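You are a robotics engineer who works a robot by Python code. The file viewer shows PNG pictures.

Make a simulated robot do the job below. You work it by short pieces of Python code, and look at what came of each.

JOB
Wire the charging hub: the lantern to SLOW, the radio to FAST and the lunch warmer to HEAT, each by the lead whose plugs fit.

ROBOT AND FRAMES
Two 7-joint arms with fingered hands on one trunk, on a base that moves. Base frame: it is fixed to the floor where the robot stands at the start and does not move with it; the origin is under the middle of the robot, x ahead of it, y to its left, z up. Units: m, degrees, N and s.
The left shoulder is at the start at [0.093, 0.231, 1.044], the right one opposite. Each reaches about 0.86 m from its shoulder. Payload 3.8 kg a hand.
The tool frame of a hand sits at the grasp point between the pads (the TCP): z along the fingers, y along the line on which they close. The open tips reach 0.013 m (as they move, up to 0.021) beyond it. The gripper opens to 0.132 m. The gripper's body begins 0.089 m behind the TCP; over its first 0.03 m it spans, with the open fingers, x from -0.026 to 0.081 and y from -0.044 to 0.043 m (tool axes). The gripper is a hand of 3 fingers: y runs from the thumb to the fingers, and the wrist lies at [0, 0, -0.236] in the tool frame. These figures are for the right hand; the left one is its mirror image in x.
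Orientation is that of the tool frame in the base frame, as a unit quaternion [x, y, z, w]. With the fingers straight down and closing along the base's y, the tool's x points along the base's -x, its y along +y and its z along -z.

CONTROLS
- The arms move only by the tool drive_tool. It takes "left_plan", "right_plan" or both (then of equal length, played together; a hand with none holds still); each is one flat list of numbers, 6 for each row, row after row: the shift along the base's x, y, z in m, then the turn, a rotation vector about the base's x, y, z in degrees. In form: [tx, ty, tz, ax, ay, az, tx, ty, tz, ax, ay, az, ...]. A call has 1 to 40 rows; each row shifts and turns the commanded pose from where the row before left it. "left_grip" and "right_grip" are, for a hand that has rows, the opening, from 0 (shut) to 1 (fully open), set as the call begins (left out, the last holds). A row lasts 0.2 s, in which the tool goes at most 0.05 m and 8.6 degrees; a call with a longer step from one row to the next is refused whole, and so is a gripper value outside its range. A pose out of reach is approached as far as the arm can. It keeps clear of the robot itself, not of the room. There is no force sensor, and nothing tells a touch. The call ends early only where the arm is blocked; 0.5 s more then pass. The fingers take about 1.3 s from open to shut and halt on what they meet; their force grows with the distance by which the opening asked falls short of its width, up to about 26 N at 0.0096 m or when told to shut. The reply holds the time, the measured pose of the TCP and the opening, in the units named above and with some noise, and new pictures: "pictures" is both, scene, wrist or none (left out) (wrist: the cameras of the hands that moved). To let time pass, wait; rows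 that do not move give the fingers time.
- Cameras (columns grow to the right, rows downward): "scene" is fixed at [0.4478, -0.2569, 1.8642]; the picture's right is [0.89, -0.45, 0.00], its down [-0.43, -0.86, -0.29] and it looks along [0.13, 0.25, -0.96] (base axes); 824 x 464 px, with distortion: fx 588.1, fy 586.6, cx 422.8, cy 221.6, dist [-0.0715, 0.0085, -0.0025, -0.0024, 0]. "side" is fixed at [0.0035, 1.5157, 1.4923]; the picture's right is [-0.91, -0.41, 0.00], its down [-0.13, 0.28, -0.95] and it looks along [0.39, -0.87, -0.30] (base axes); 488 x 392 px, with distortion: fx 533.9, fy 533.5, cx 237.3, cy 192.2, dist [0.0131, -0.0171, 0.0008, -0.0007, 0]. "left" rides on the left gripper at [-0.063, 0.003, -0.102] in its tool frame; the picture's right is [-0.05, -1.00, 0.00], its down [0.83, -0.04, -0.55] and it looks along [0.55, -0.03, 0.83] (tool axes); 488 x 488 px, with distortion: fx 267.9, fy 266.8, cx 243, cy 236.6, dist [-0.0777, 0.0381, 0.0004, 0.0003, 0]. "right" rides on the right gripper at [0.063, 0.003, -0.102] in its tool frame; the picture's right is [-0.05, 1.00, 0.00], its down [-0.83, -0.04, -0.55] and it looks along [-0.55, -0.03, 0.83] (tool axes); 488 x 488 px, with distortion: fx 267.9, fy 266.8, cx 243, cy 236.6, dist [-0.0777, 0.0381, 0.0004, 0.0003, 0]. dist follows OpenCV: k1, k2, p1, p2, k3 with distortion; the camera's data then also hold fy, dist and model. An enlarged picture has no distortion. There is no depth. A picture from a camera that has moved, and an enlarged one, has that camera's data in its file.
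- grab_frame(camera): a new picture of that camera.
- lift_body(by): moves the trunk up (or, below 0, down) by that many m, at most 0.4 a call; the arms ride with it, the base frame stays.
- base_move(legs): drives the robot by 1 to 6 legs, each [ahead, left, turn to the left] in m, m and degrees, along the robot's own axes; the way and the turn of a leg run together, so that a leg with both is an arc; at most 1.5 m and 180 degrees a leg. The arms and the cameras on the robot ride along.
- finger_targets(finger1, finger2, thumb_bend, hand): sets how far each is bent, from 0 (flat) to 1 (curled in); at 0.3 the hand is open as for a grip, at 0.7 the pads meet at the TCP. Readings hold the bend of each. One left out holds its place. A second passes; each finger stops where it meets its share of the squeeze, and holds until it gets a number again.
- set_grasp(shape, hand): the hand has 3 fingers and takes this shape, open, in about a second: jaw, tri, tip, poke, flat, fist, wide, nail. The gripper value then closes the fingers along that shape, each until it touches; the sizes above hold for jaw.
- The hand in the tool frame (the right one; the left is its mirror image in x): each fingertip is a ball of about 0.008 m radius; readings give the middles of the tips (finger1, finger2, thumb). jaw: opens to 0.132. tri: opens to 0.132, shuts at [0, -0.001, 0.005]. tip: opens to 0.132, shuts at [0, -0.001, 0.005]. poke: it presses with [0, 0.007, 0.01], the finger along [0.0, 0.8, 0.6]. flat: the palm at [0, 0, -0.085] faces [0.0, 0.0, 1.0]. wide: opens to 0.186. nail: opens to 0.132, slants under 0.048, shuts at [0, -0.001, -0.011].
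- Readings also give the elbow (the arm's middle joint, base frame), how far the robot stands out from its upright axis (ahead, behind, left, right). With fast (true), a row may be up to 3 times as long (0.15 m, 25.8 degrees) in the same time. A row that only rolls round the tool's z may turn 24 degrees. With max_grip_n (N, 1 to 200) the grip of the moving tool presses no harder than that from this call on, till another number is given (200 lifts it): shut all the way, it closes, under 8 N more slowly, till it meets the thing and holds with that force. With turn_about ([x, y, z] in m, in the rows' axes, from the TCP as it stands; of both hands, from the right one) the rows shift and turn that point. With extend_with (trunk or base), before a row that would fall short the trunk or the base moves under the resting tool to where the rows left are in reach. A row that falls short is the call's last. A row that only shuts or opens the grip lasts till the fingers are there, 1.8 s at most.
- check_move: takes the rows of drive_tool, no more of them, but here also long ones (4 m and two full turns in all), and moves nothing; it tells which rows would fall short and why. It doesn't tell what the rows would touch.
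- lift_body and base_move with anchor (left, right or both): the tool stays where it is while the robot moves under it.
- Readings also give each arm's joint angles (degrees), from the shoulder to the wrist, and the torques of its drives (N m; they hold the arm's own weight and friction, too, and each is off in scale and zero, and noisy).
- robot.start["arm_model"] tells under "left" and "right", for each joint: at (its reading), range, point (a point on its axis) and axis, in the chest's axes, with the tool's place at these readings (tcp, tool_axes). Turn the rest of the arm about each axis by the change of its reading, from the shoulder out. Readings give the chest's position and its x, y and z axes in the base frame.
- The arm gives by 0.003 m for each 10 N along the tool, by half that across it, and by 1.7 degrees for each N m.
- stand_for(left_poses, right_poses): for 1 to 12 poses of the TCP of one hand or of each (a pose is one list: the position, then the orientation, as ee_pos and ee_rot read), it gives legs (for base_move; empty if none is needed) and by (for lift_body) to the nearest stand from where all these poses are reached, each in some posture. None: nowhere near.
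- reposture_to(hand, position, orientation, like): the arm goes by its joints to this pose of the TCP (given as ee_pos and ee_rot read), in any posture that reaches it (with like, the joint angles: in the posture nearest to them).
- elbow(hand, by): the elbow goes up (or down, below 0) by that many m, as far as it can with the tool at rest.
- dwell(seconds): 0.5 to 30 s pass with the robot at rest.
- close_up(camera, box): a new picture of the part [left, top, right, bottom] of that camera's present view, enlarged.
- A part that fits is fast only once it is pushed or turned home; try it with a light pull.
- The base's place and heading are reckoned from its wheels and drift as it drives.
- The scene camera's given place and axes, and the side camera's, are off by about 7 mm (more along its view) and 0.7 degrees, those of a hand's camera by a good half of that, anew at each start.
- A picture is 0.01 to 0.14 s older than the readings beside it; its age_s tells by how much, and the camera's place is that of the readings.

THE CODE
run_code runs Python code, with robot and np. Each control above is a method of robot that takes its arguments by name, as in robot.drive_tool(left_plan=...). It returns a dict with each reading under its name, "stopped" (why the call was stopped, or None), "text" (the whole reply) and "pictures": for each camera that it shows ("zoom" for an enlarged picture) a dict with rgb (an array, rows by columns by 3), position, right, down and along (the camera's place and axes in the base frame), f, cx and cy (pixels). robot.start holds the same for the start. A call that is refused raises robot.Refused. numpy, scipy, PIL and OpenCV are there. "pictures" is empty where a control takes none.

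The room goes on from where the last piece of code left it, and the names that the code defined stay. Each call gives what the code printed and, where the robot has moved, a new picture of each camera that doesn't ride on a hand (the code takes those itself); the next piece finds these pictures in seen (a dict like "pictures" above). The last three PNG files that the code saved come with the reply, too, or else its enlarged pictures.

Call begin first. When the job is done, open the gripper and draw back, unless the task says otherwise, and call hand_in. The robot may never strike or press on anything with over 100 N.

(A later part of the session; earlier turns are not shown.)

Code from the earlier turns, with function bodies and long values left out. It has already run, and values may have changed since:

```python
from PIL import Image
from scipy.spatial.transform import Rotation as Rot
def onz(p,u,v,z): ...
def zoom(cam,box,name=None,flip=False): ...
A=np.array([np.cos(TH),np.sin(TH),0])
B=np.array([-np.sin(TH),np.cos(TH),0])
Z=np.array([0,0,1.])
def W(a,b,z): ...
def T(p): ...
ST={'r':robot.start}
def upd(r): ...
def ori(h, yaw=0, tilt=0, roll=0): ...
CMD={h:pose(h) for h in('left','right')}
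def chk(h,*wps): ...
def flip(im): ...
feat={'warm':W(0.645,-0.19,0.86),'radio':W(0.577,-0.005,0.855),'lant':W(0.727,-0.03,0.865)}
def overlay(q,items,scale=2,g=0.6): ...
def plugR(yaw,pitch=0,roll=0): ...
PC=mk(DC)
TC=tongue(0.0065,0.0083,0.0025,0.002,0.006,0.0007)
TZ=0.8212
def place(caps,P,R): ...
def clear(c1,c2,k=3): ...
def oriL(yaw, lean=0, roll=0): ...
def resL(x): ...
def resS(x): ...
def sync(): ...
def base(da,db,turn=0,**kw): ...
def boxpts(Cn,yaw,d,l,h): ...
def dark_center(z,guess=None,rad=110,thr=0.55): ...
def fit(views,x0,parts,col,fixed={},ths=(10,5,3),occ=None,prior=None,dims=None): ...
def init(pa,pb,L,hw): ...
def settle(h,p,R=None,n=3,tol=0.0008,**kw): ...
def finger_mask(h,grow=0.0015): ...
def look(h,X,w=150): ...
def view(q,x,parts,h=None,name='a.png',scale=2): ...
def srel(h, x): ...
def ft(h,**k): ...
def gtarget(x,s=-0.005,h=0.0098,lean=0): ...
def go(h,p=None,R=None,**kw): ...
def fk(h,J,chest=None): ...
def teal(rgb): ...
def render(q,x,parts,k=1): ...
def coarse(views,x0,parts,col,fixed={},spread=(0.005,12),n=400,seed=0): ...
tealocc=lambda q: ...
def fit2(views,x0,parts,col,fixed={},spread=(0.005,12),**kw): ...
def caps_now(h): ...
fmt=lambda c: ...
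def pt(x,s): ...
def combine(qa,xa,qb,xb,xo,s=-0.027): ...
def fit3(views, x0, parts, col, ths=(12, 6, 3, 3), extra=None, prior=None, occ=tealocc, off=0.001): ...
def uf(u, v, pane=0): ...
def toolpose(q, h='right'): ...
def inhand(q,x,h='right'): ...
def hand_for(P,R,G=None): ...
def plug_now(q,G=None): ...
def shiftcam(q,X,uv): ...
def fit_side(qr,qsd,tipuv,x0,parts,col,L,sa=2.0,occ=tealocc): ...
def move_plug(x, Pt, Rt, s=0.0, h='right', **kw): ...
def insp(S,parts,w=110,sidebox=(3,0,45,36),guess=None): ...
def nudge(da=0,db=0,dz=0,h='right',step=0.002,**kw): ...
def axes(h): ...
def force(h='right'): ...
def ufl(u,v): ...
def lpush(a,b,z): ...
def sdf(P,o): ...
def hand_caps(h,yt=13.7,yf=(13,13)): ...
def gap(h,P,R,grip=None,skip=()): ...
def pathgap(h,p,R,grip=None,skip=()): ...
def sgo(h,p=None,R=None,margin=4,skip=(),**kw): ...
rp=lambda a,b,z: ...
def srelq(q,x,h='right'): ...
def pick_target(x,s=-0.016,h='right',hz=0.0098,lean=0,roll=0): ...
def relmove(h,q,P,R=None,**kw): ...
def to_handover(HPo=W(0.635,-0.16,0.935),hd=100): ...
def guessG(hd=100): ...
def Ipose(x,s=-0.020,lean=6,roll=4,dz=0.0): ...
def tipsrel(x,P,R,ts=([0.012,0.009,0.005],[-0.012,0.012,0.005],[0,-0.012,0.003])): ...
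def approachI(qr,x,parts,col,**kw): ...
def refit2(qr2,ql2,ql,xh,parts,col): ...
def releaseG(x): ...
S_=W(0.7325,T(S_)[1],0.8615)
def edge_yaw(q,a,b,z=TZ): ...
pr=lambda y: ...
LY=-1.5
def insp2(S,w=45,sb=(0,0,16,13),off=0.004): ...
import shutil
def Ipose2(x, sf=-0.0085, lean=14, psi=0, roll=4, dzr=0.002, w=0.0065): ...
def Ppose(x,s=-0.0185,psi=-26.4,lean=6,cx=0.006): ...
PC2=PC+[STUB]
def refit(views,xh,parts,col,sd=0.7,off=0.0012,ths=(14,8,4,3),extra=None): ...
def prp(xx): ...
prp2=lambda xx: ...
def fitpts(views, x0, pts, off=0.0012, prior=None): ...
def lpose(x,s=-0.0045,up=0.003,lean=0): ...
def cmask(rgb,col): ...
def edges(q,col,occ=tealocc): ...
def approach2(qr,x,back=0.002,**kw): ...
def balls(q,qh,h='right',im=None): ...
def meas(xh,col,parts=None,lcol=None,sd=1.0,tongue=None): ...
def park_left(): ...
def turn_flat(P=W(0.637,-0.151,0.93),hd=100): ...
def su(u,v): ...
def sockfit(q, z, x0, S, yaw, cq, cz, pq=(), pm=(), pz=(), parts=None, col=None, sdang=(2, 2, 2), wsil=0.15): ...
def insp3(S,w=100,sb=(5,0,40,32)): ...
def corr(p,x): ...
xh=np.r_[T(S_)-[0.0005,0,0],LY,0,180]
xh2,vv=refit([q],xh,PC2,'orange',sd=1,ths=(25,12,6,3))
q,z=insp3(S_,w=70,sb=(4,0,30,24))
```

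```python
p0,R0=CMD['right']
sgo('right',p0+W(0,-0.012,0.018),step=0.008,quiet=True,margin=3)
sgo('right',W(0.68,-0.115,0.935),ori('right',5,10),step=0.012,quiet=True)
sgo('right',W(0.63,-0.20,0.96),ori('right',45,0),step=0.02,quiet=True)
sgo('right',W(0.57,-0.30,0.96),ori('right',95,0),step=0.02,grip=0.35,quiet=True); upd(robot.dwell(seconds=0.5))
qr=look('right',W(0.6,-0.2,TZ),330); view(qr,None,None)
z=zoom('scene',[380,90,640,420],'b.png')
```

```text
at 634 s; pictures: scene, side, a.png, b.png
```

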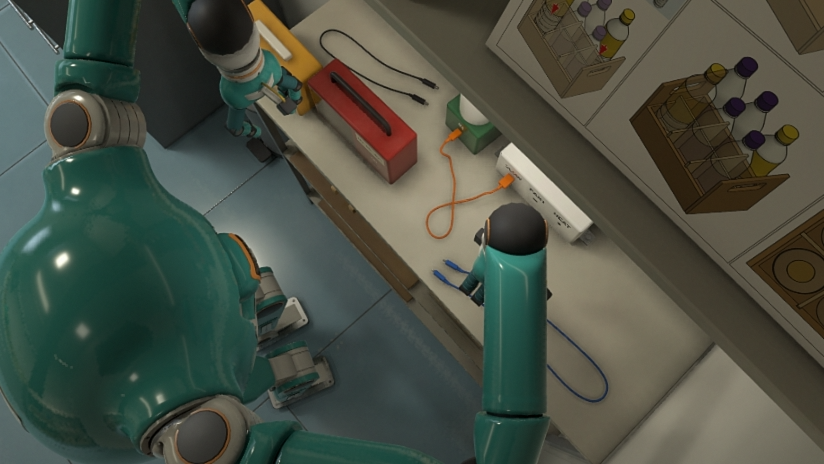

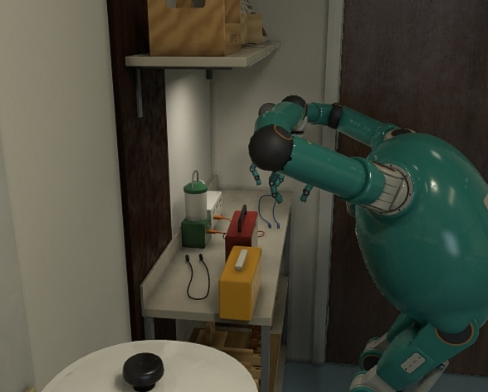

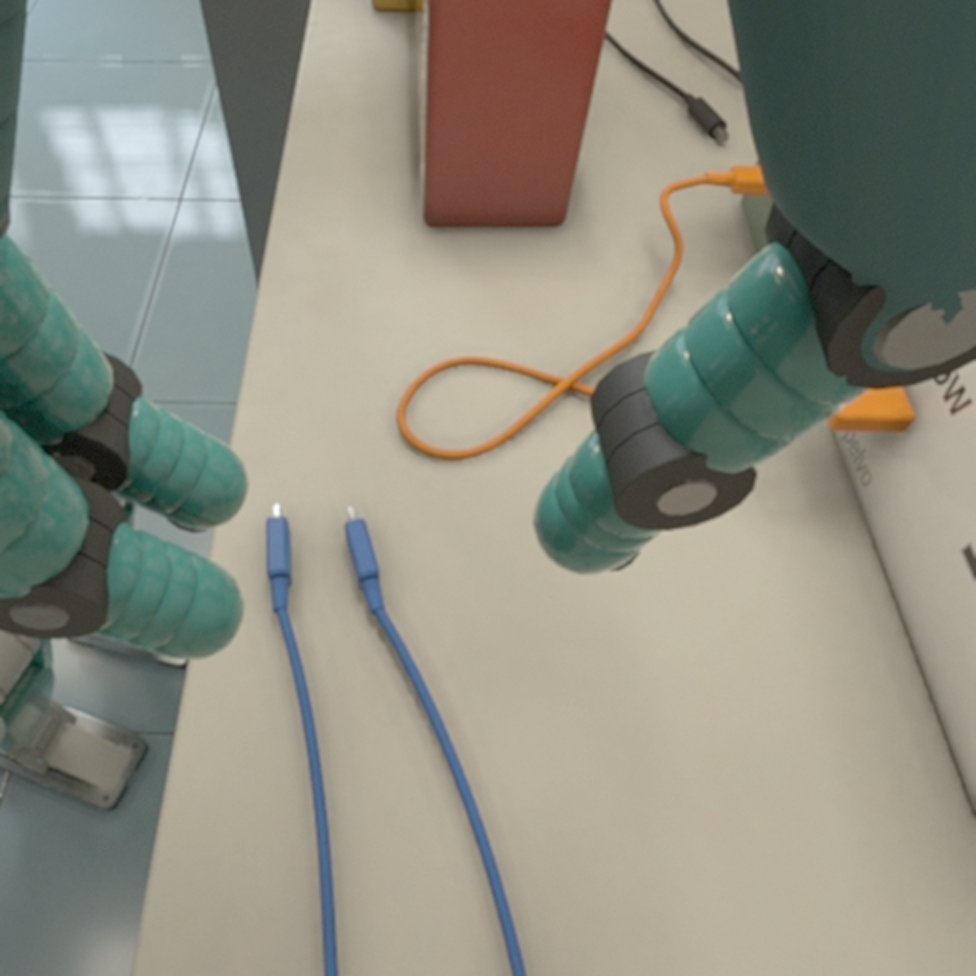

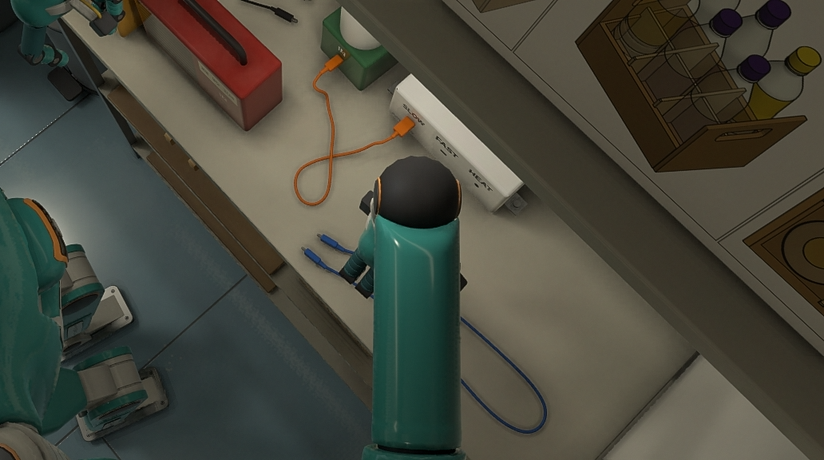

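```python
Xb=onz(qr,*uf(355,520),TZ+0.010); Xf=onz(qr,*uf(277,518),TZ+0.010); print(T(Xb),T(Xf))
qra=look('right',(Xb+Xf)/2-B*0.012,110)
sgo('right',W(0.54,-0.40,0.97),ori('right',95,0),quiet=True)
ft('left',finger1=0.45,finger2=0.61,thumb_bend=0.64)
wps=[(W(0.52,-0.08,1.03),oriL(85)),(W(0.55,-0.2,0.95),oriL(75)),(Xb+W(0,-0.008,0.035),oriL(73))]
c_=chk('left',*wps,(Xb,oriL(73))); assert 'every row' in c_['text']
for p,R in wps: sgo('left',p,R,step=0.025,dstep=6,quiet=True)
upd(robot.dwell(seconds=0.5))
ql=look('left',(Xb+Xf)/2-B*0.012,170)
xb=fit2([ql,qra],[*T(Xb)[:2],TZ+0.0065,108,0,90],PC,'blue',fixed={2:TZ+0.0065,4:0},spread=(0.003,8))
xf=fit2([ql,qra],[*T(Xf)[:2],TZ+0.0065,95,0,90],PC,'blue',fixed={2:TZ+0.0065,4:0},spread=(0.003,8))
ov=lambda q_:flip(overlay(q_,[(W(*x_[:3]),plugR(*x_[3:6]),PC+[TC]) for x_ in (xb,xf)],scale=2))
Image.fromarray(np.hstack([ov(ql),ov(qra)])).save('a.png')
```

```text
[ 0.5535 -0.2227  0.8312] [ 0.5256 -0.2229  0.8312]
left tips [[-0.0129, 0.0478, 0.0054], [0.0118, 0.0235, 0.0046], [0.0004, -0.0182, 0.004]] bend [0.46, 0.61, 0.63] 0.0536
every row is in reach
left fingertips at the last pose, as now bent (base frame): [[0.639, -0.087, 0.827], [0.614, -0.062, 0.827], [0.572, -0.073, 0.828]]
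fit [  0.5527  -0.224    0.8277 106.77     0.      90.9433] n [340, 234] rms 1.86
fit [ 0.5248 -0.2241  0.8277 98.6934  0.     94.009 ] n [373, 294] rms 1.44
at 642 s; pictures: scene, side, a.png
```

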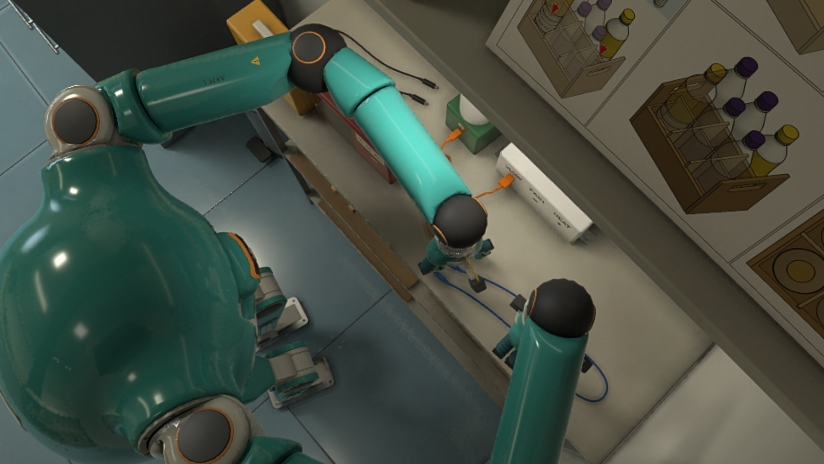

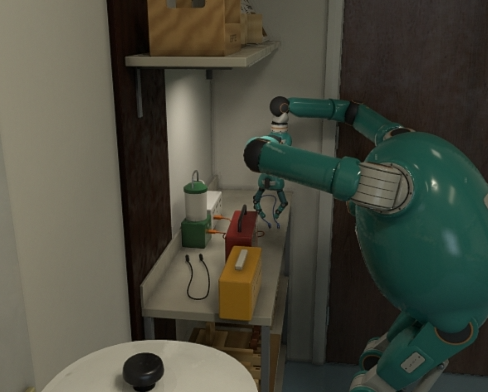

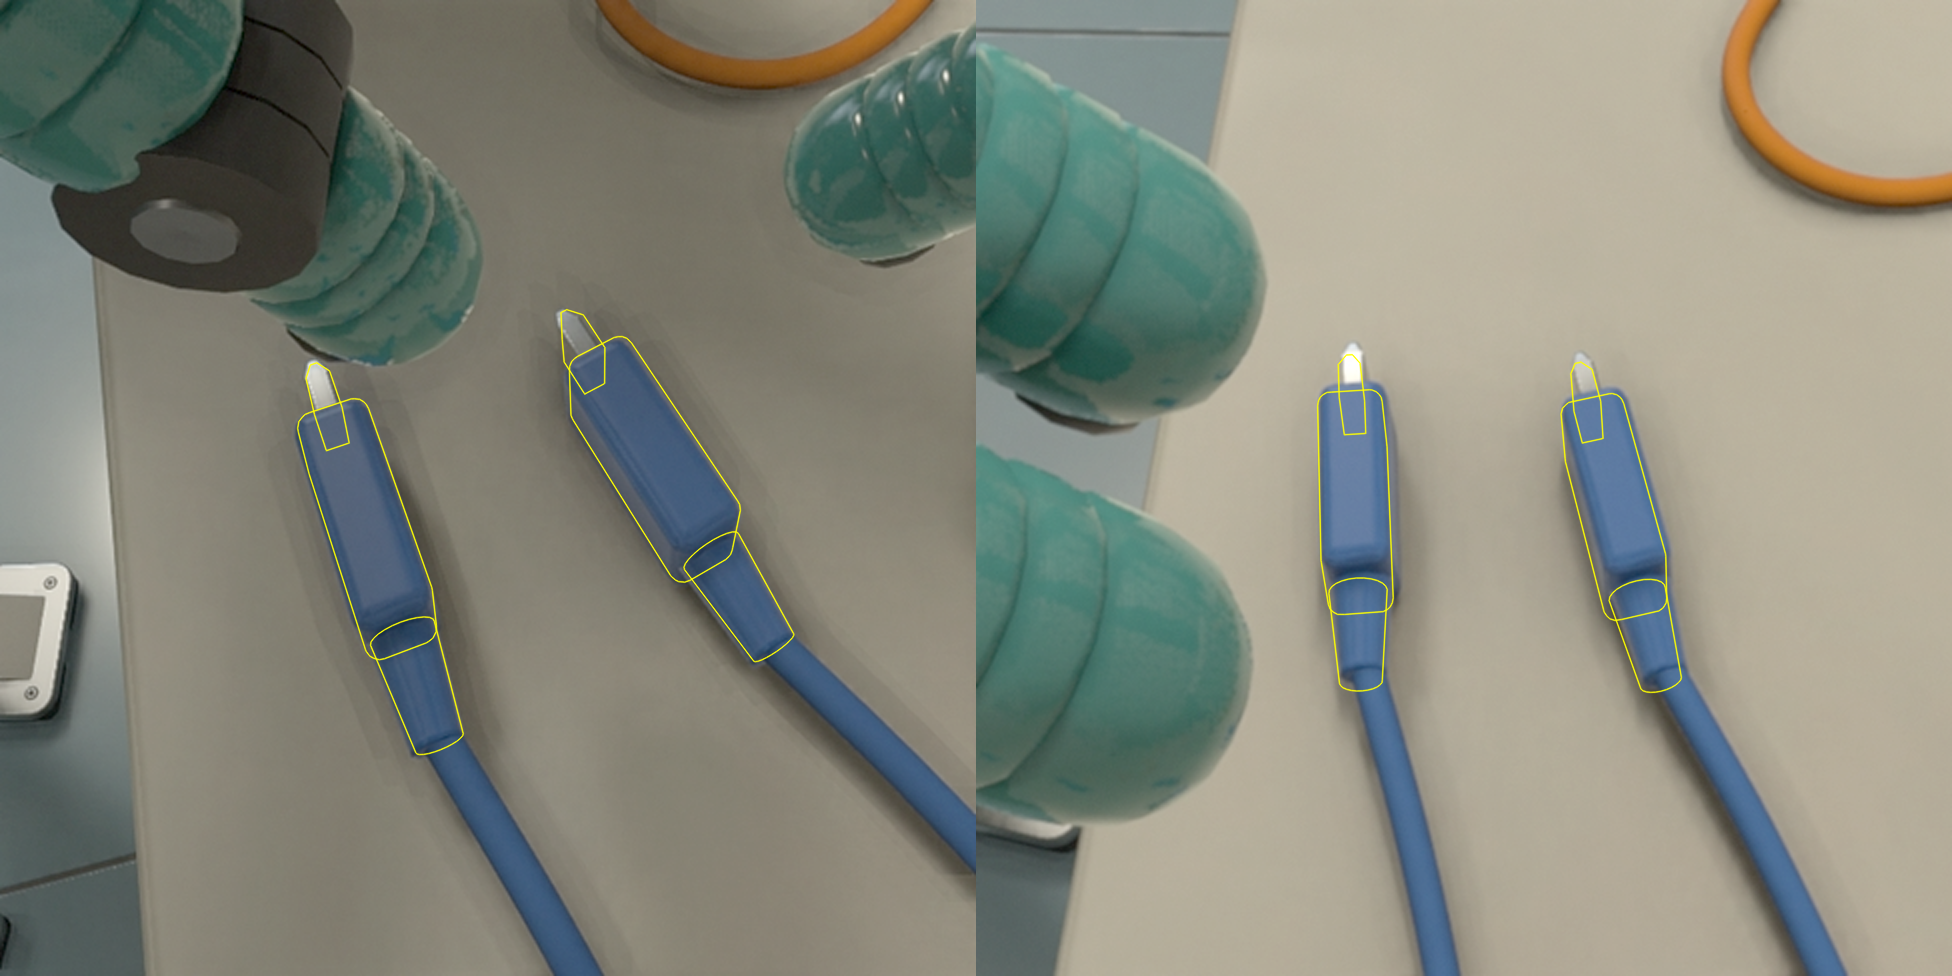

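```python
def lpick(xb,ql,col,parts=PC,s=-0.005,h=0.0092,tb=0.662):
    tgt,Rg=gtarget(xb,s=s,h=h)
    ft('left',finger1=0.47,finger2=0.62,thumb_bend=tb)
    relmove('left',ql,tgt+Z*0.014,Rg,step=0.008,quiet=True); upd(robot.dwell(seconds=0.5))
    q_=look('left',pt(xb,-0.012),140)
    x1=fit2([q_],xb,parts,col,fixed={2:xb[2],4:0},spread=(0.0015,2))
    tgt,Rg=gtarget(x1,s=s,h=h)
    relmove('left',q_,tgt,step=0.004,max_grip_n=10); upd(robot.dwell(seconds=0.5))
    q1=look('left',pt(x1,-0.012),140); x2=fit2([q1],x1,parts,col,fixed={2:xb[2],4:0},spread=(0.001,2)); print(srelq(q1,x2,'left').round(1).tolist())
    ft('left',finger2=0.73,thumb_bend=0.72); upd(robot.dwell(seconds=0.5))
    q2=look('left',pt(x1,-0.012),140); x3=fit2([q2],x2,parts,col,fixed={2:xb[2]},spread=(0.001,3)); print(srelq(q2,x3,'left').round(1).tolist())
    Image.fromarray(np.hstack([view(q1,x2,parts,name=None),view(q2,x3,parts,name=None)])).save('a.png')
    return x3
xb2=lpick(xb,ql,'blue')
```

```text
left tips [[-0.0115, 0.0457, 0.0053], [0.0118, 0.0204, 0.0053], [-0.0007, -0.0156, 0.0042]] bend [0.47, 0.62, 0.65] 0.0482
fit [  0.5527  -0.2227   0.8277 107.3866   0.      91.6447] n [424] rms 0.86
left T [ 0.5532 -0.2335  0.8335] err mm [-0.5 -2.5  0.7] rot err [-0.1  0.2  0.3] open 0.0481 J [117.6, 19.0, -86.8, 76.1, -83.8, 78.7, -103.9] elbow [0.556 0.062 1.123] stopped None
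fit [  0.5528  -0.2245   0.8277 107.2625   0.      90.8604] n [486] rms 0.77
[[-45.5, 1.5, 28.0], [-11.6, 1.4, 22.1], [0.8, 2.0, -13.8]]
left tips [[-0.0121, 0.0456, 0.0058], [0.0124, 0.0127, 0.0055], [-0.0001, -0.0061, 0.0023]] bend [0.47, 0.68, 0.7] 0.0385
fit [  0.5566  -0.2222   0.8277 105.9539  -2.1825  97.0212] n [308] rms 1.20
[[-45.1, 2.0, 24.3], [-6.0, 2.1, 12.2], [-5.0, 2.3, -10.6]]
at 647 s; pictures: scene, side, a.png
```

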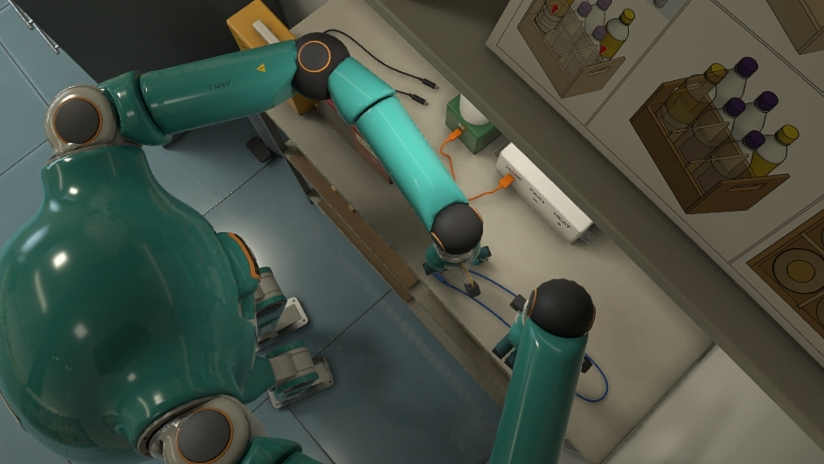

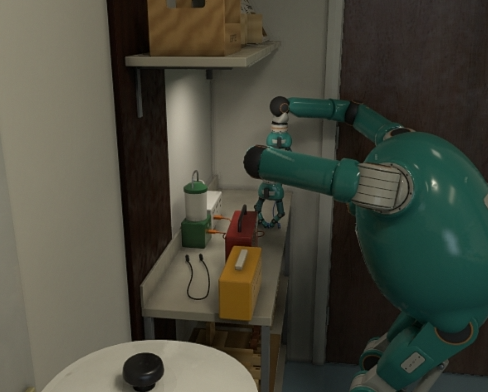

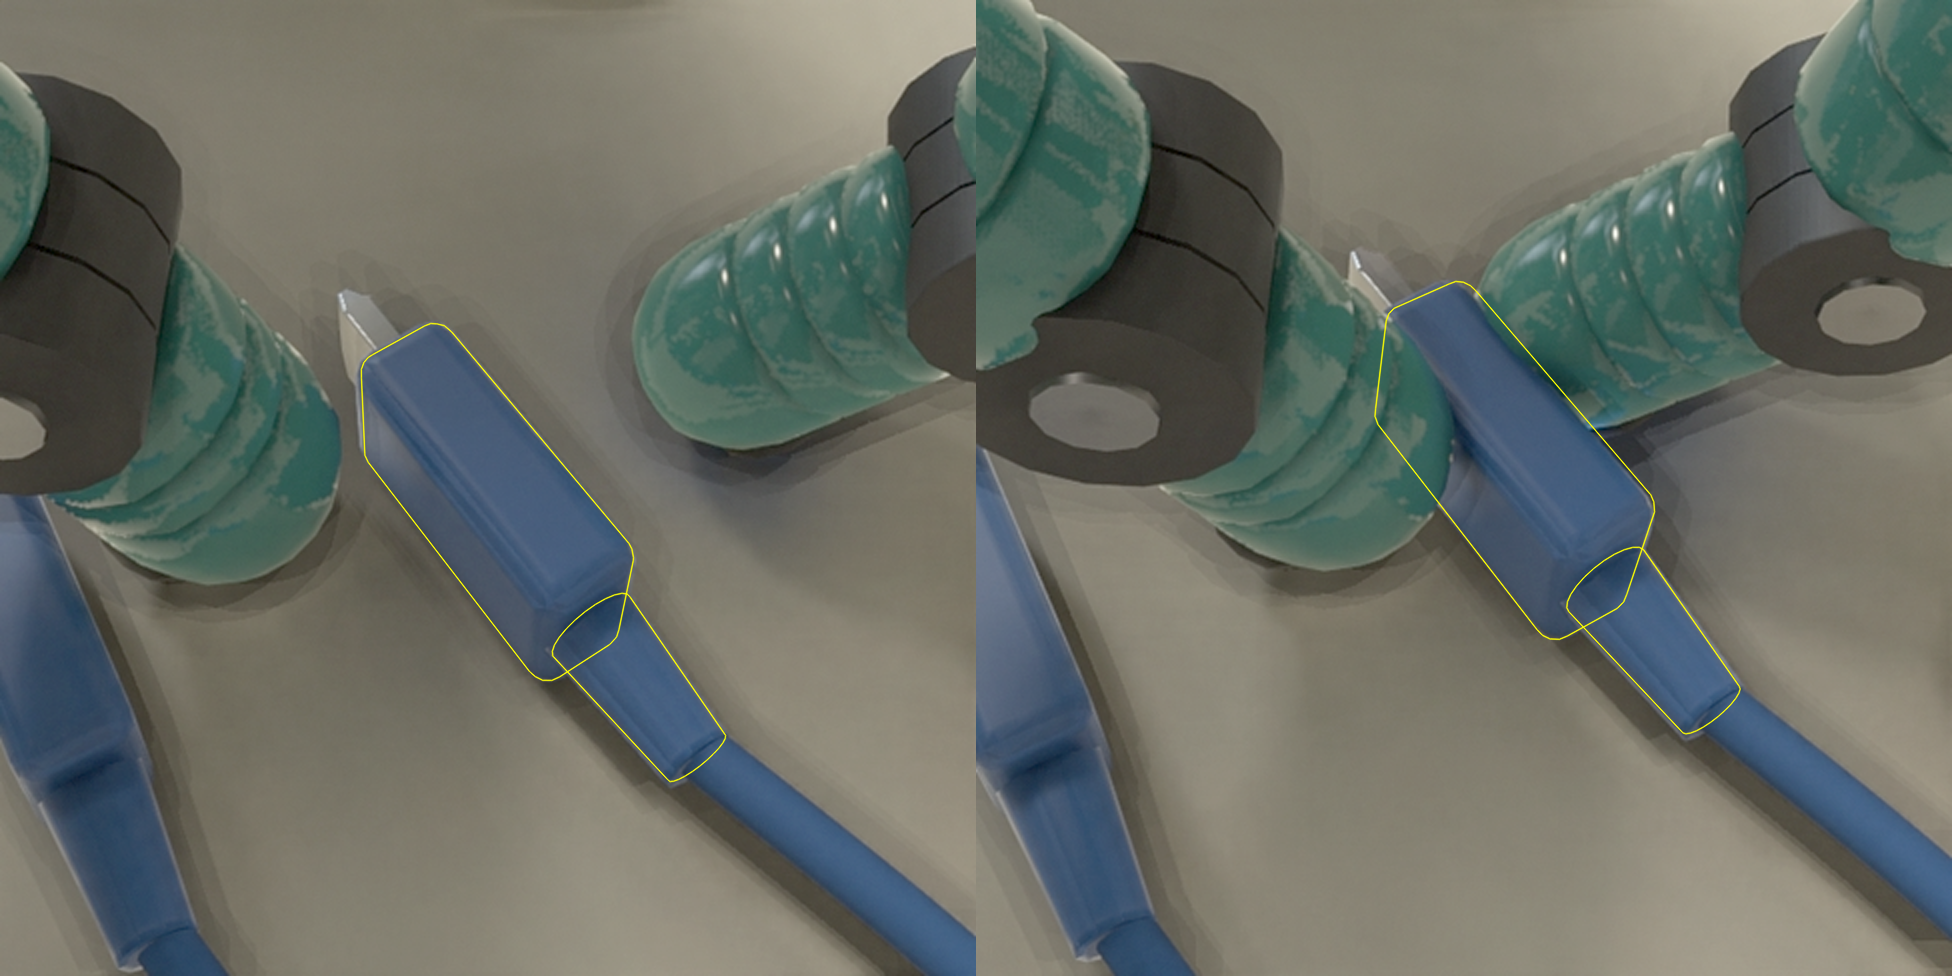

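```python
go('left',CMD['left'][0]+W(0.004,0,0.025),step=0.006,quiet=True)
sgo('left',W(0.61,-0.21,0.89),oriL(66),step=0.012,quiet=True)
sgo('left',W(0.635,-0.16,0.935),oriL(63),step=0.012,quiet=True)
sgo('right',W(0.56,-0.36,0.96),ori('right',95,0),quiet=True)
ql,qr=to_handover()
x=coarse([ql,qr],np.array(guessG()),PC,'blue',spread=(0.003,6)); x,vv=fit3([qr,ql],x,PC2,'blue',off=0.0015)
print(srelq(vv[1],x,'left'))
Image.fromarray(np.hstack([view(vv[1],x,PC+[TC],name=None),view(vv[0],x,PC+[TC],name=None)])).save('a.png')
```

```text
every row is in reach
right fingertips at the last pose, as now bent (base frame): [[0.632, -0.065, 0.9], [0.619, -0.045, 0.9], [0.625, -0.055, 0.963]]
right T [ 0.5843 -0.2156  0.9296] err mm [-0.7 -0.6 -0.4] rot err [-0.6 -0.3 -0.4] open 0.0295 J [43.9, 64.2, -48.8, 137.1, -36.0, -41.9, -92.0] elbow [ 0.185 -0.531  0.942] stopped None
fit [  0.6352  -0.1511   0.9302 104.1616   3.5835  96.4261] n [371, 315] rms 1.34 aux [-2.   1.  -0.   0.5  0.7] sd [0.98 0.93 0.14 0.32 0.23 1.25]
[[-47.3883   5.4392  21.9663]
 [ -6.7599   0.6851  13.745 ]
 [ -4.2464   0.4277  -7.8556]]
at 659 s; pictures: scene, side, a.png
```

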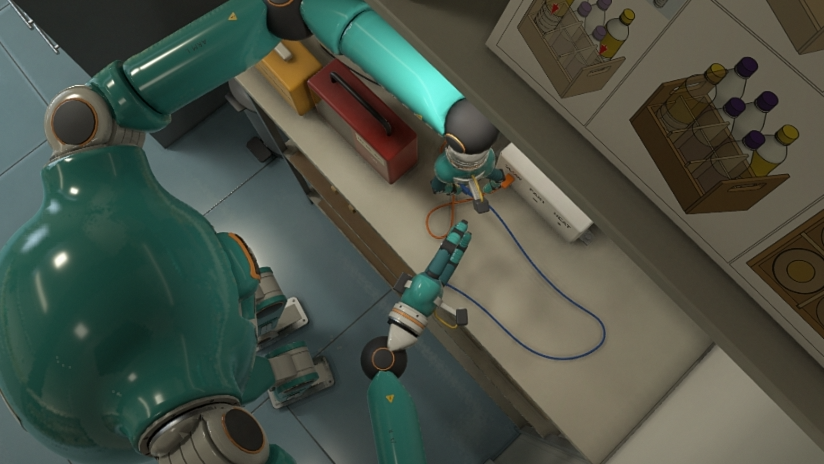

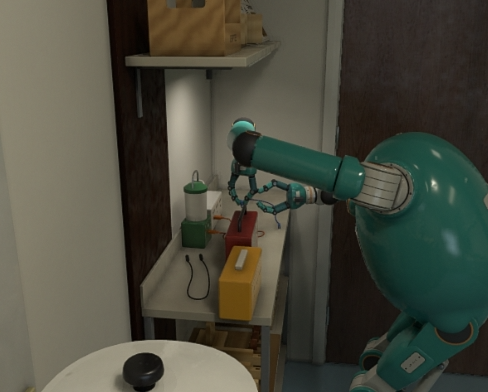

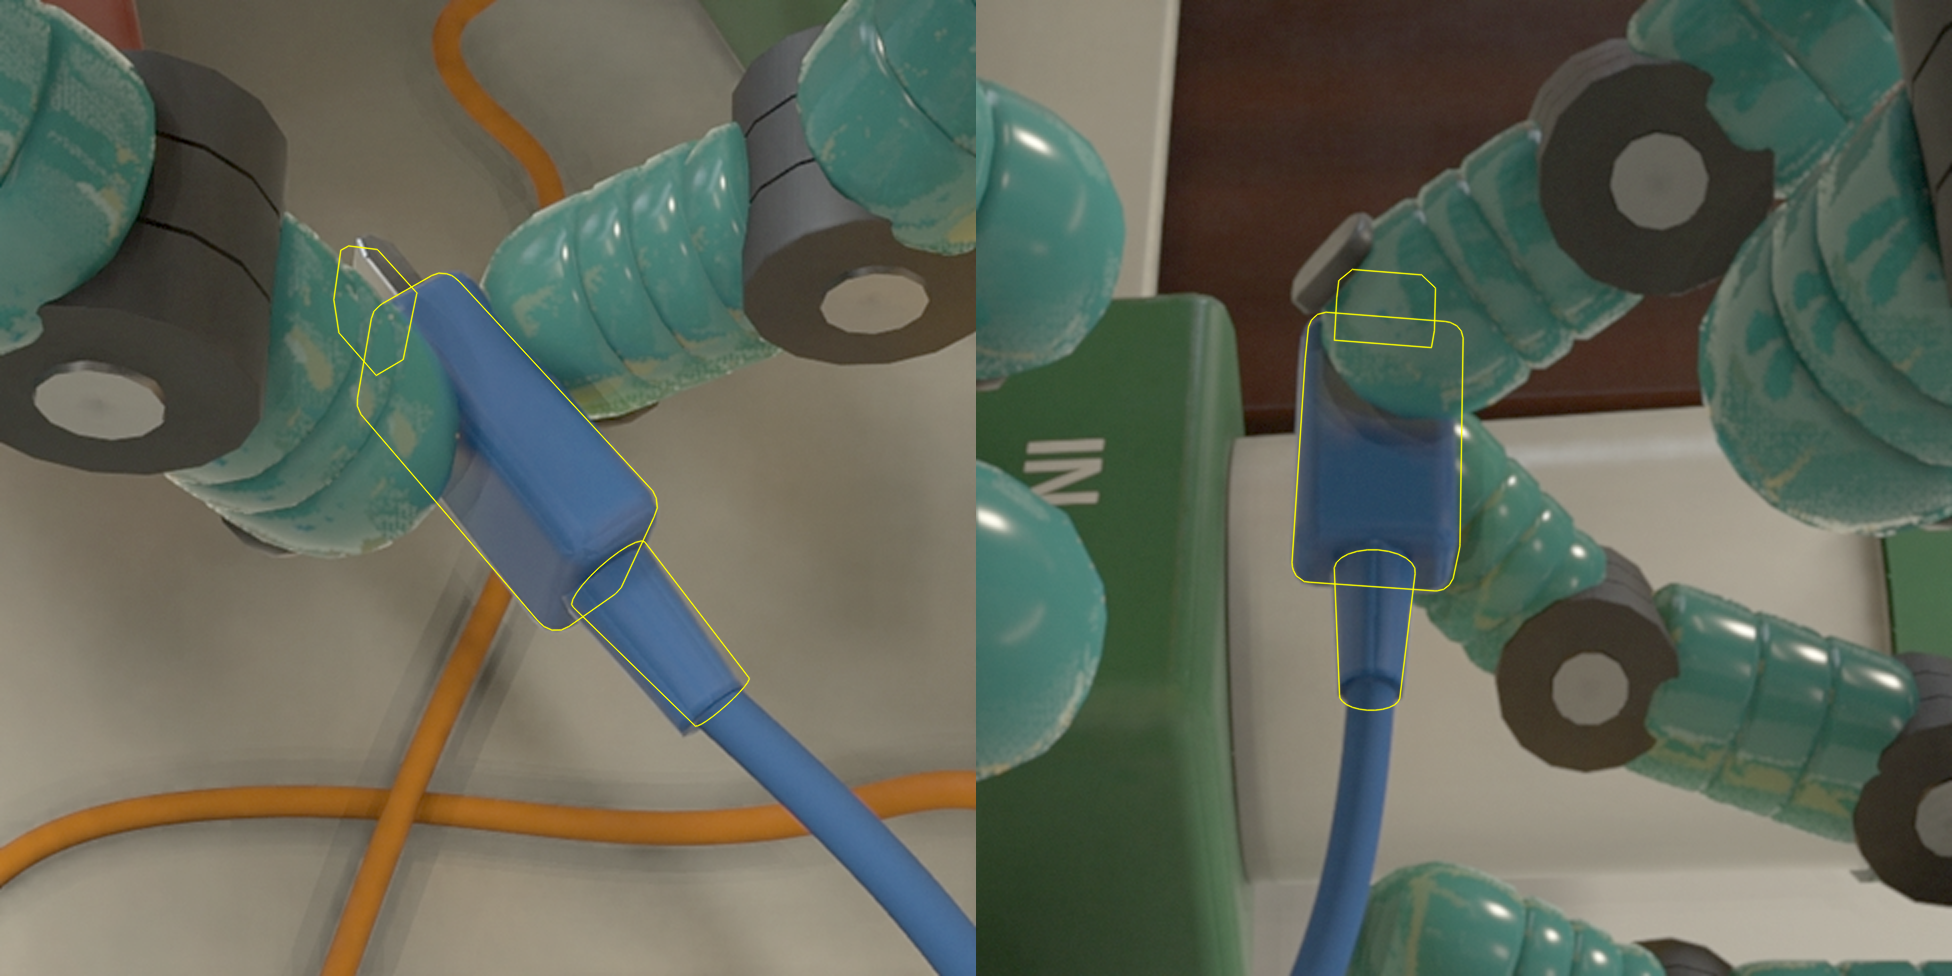

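```python
x,vv=fit3([qr,ql],x,PC2,'blue',off=0.0015,ths=(2,10,6,4),extra=[(1,(0.0065,0.003,0),uf(362,238)),(1,(-0.034,0,0),uf(714,709)),(0,(-0.034,0,0),uf(1370,695,1))]*2)
print(srelq(vv[1],x,'left'))
Image.fromarray(np.hstack([view(vv[1],x,PC+[TC],name=None),view(vv[0],x,PC+[TC],name=None)])).save('b.png')
KW=dict(sf=-0.0098,psi=1,lean=7,roll=3,dzr=0.0006)
Pi,Ri,b=Ipose2(x,**KW); print((b*1000).round(1).tolist(),fmt(clear(caps_now('left'),place(hand_caps('right',12.5,(9,12.5)),Pi,Ri))))
P_,R_=hand_for(feat['fast'],plugR(0,0,180),(Ri.T@(W(*x[:3])-Pi),Ri.T@plugR(*x[3:6]))); print(gap('right',P_,R_,0.05)[:3])
ql2,qr2=approach2(qr,x,back=0.001,**KW)
go('right',grip=0.16,quiet=True); upd(robot.dwell(seconds=0.5))
x2,qr2,ql2=meas(x,'blue')
def togo(x2,qr2,KW):
    Pi,Ri,b=Ipose2(x2,**KW); p_,Rm=toolpose(qr2); Rp=plugR(*x2[3:6]); print('to go',(Rp.T@(Pi-p_)*1000).round(1),np.degrees(Rot.from_matrix(Rp.T@Ri@Rm.T@Rp).as_rotvec()).round(1)); return Pi,Ri
Pi,Ri=togo(x2,qr2,KW)
```

```text
fit [  0.6356  -0.1517   0.9301 100.9879   3.4407  95.53  ] n [389, 336] rms 1.27 aux [-2.5  0.1  0.   0.6  0.1] sd [0.98 0.89 0.14 0.24 0.23 1.02]
[[-46.0506   5.1351  23.5243]
 [ -5.9562   0.4271  12.9823]
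 [ -4.6395   0.5756  -8.7251]]
[[-9.8, -13.8, -2.5], [-21.2, 13.8, -0.6], [-33.5, -10.4, 0.6]] [(-2.7, 'th0', 'f20'), (1.3, 'th0', 'th0'), (4.1, 'f20', 'th0')]
[(1.7, 'hub', 'f20'), (31.5, 'table', 'th0'), (69.7, 'splash', 'f20')]
right T [ 0.6371 -0.1763  0.9291] err mm [ 0.8 -0.5  0. ] rot err [-0.4 -0.1 -0.4] open 0.0295 J [60.8, 57.8, -55.3, 131.5, -14.0, -48.8, -100.0] elbow [ 0.266 -0.51   0.954] stopped None
fit [  0.6333  -0.154    0.9313 100.8499   4.4626  95.6254] n [292, 11] rms 1.20 aux [0.8 0.3 0.3 1.8 0.1] sd [0.83 0.92 0.24 0.88 0.31 0.99]
[[-33.9, -17.9, 5.7], [-9.9, -19.6, 2.4], [-21.5, 18.2, 3.8]]
to go [ 0.1  0.7 -4.6] [0.  0.1 0.8]
at 665 s; pictures: scene, side, b.png, a.png
```

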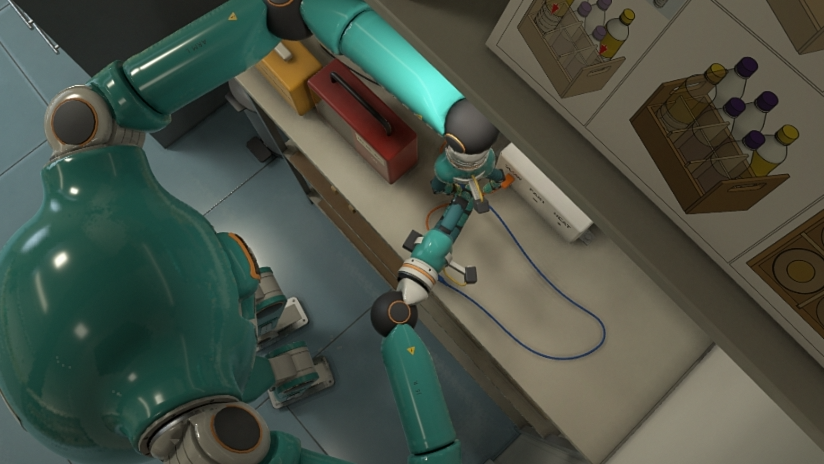

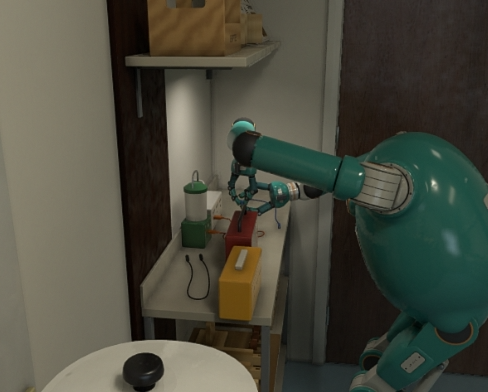

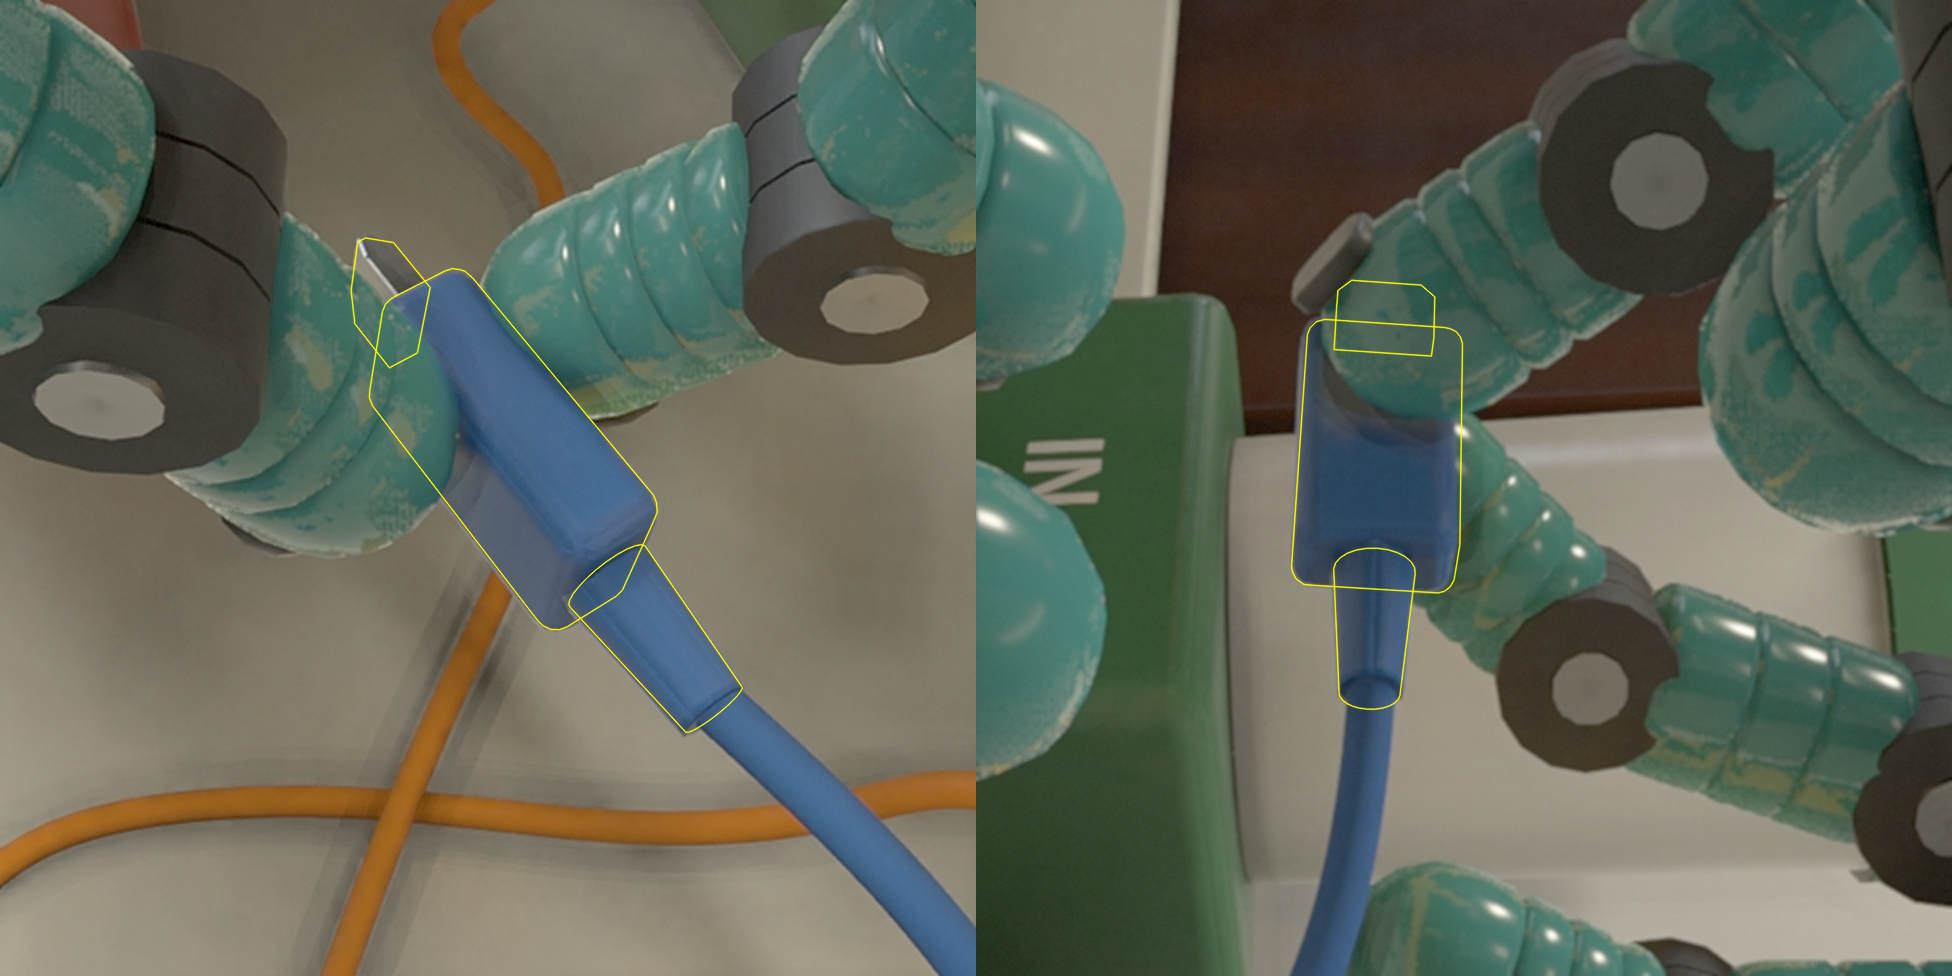

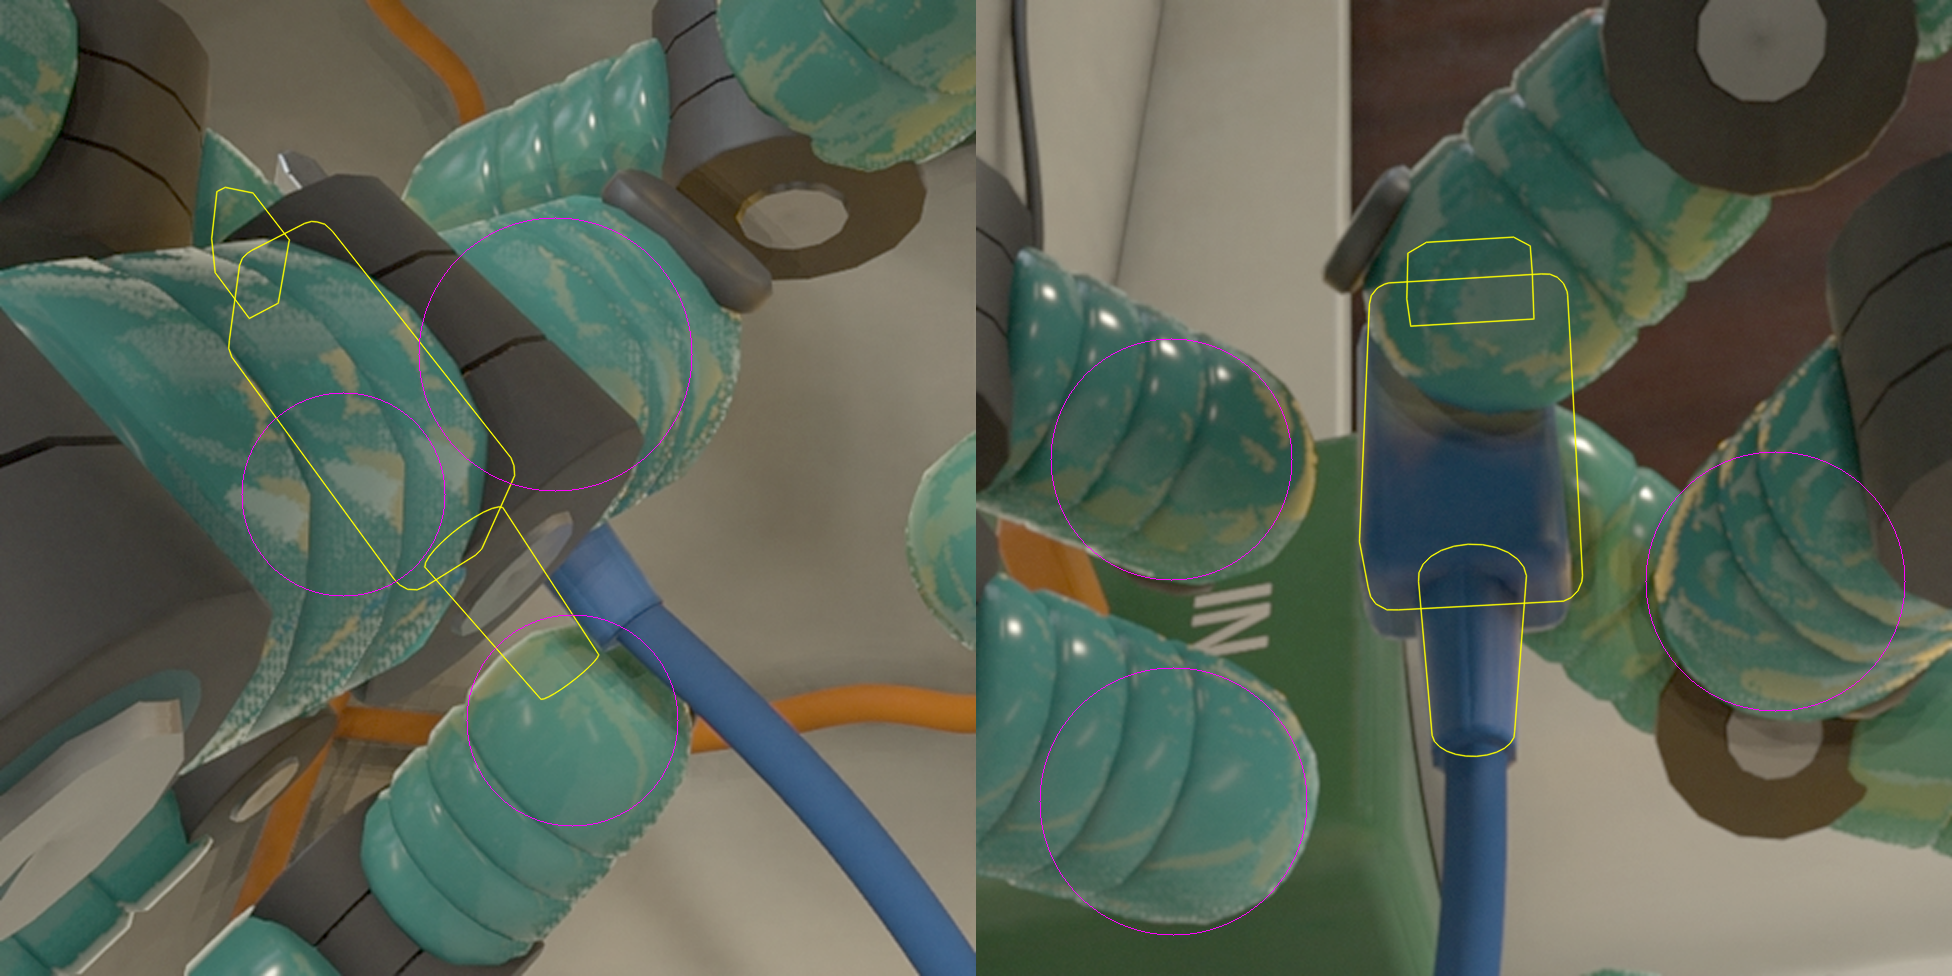

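```python
def meas2(qr_,ql_,xh,pr,pl,ball=None,sd=(1,1,1.5),parts=None):
    p,R=toolpose(qr_); t=p+R@np.array(ST['r']['right_fingertips'][0])
    q2=ql_ if ball is None else shiftcam(ql_,t,uf(*ball)); x0=np.array(xh,float)
    xx,vv=fitpts([qr_,q2],x0,[(0,l,uf(*uv,1)) for l,uv in pr]+[(1,l,uf(*uv)) for l,uv in pl],off=0.0005,prior=lambda y:(y[3:6]-x0[3:6])/np.array(sd))
    print(srelq(qr_,xx).round(1).tolist()); pp=parts or PC+[TC]
    Image.fromarray(np.hstack([balls(vv[1],qr_,im=view(vv[1],xx,pp,name=None)),balls(qr_,qr_,im=view(vv[0],xx,pp,name=None))])).save('a.png')
    return xx
x2=meas2(qr2,ql2,x,[((-34,0,0),(1474,754)),((-22.5,-6,3.3),(1378,633)),((-22.5,6,3.3),(1562,622))],[((6.5,3,0),(283,153)),((-34,0,0),(635,627))],ball=(578,728))
Pi,Ri=togo(x2,qr2,KW)
```

```text
fitpts [  0.6377  -0.151    0.9301 100.8738   3.7787  96.1188] res [ 0.6  0.2  0.1 -0.6 -1.2 -0.6  0.  -0.9  1.   1.  -1.9  1.  -0.5 -0.1  0.3  0.4] aux [-0.9  0.5 -0.2] sd [0.4 0.5 0.3 0.5 0.7 1.3]
[[-35.7, -17.4, 0.8], [-11.7, -18.9, -2.4], [-23.7, 18.8, -1.4]]
to go [2.1 0.2 0.5] [0.5 0.  0.1]
at 665 s; pictures: a.png
```

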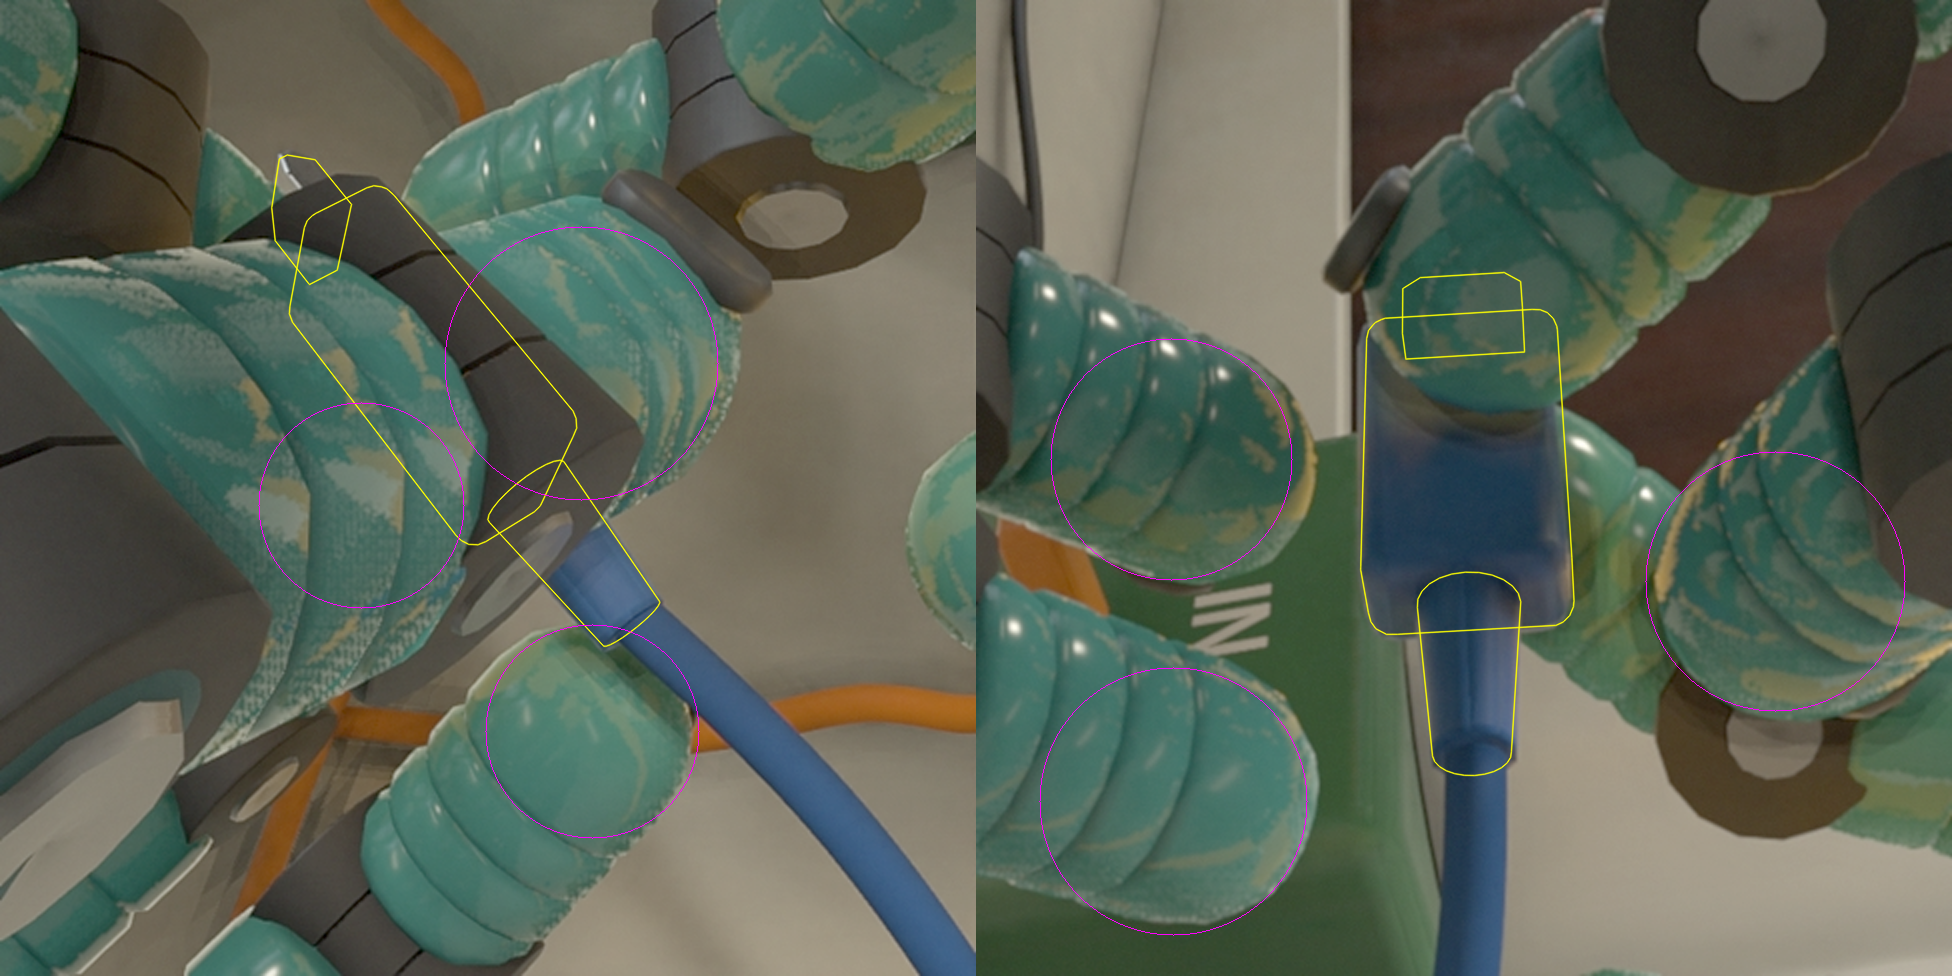

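```python
Rp=plugR(*x2[3:6])
go('right',CMD['right'][0]+Rp@np.array([0.0028,0.0002,0.0005]),step=0.002,quiet=True); upd(robot.dwell(seconds=0.5))
def peek(xh,pp=None):
    ql_,qr_=look('left',pt(xh,-0.022),140),look('right',pt(xh,-0.015),130); pp=pp or PC+[TC]
    print(srelq(qr_,xh).round(1).tolist())
    Image.fromarray(np.hstack([balls(ql_,qr_,im=view(ql_,xh,pp,name=None)),balls(qr_,qr_,im=view(qr_,xh,pp,name=None))])).save('a.png'); return qr_,ql_
qr3,ql3=peek(x2)
```

```text
[[-32.8, -16.8, 1.2], [-8.9, -18.3, -2.1], [-20.9, 19.4, -1.0]]
at 666 s; pictures: scene, side, a.png
```

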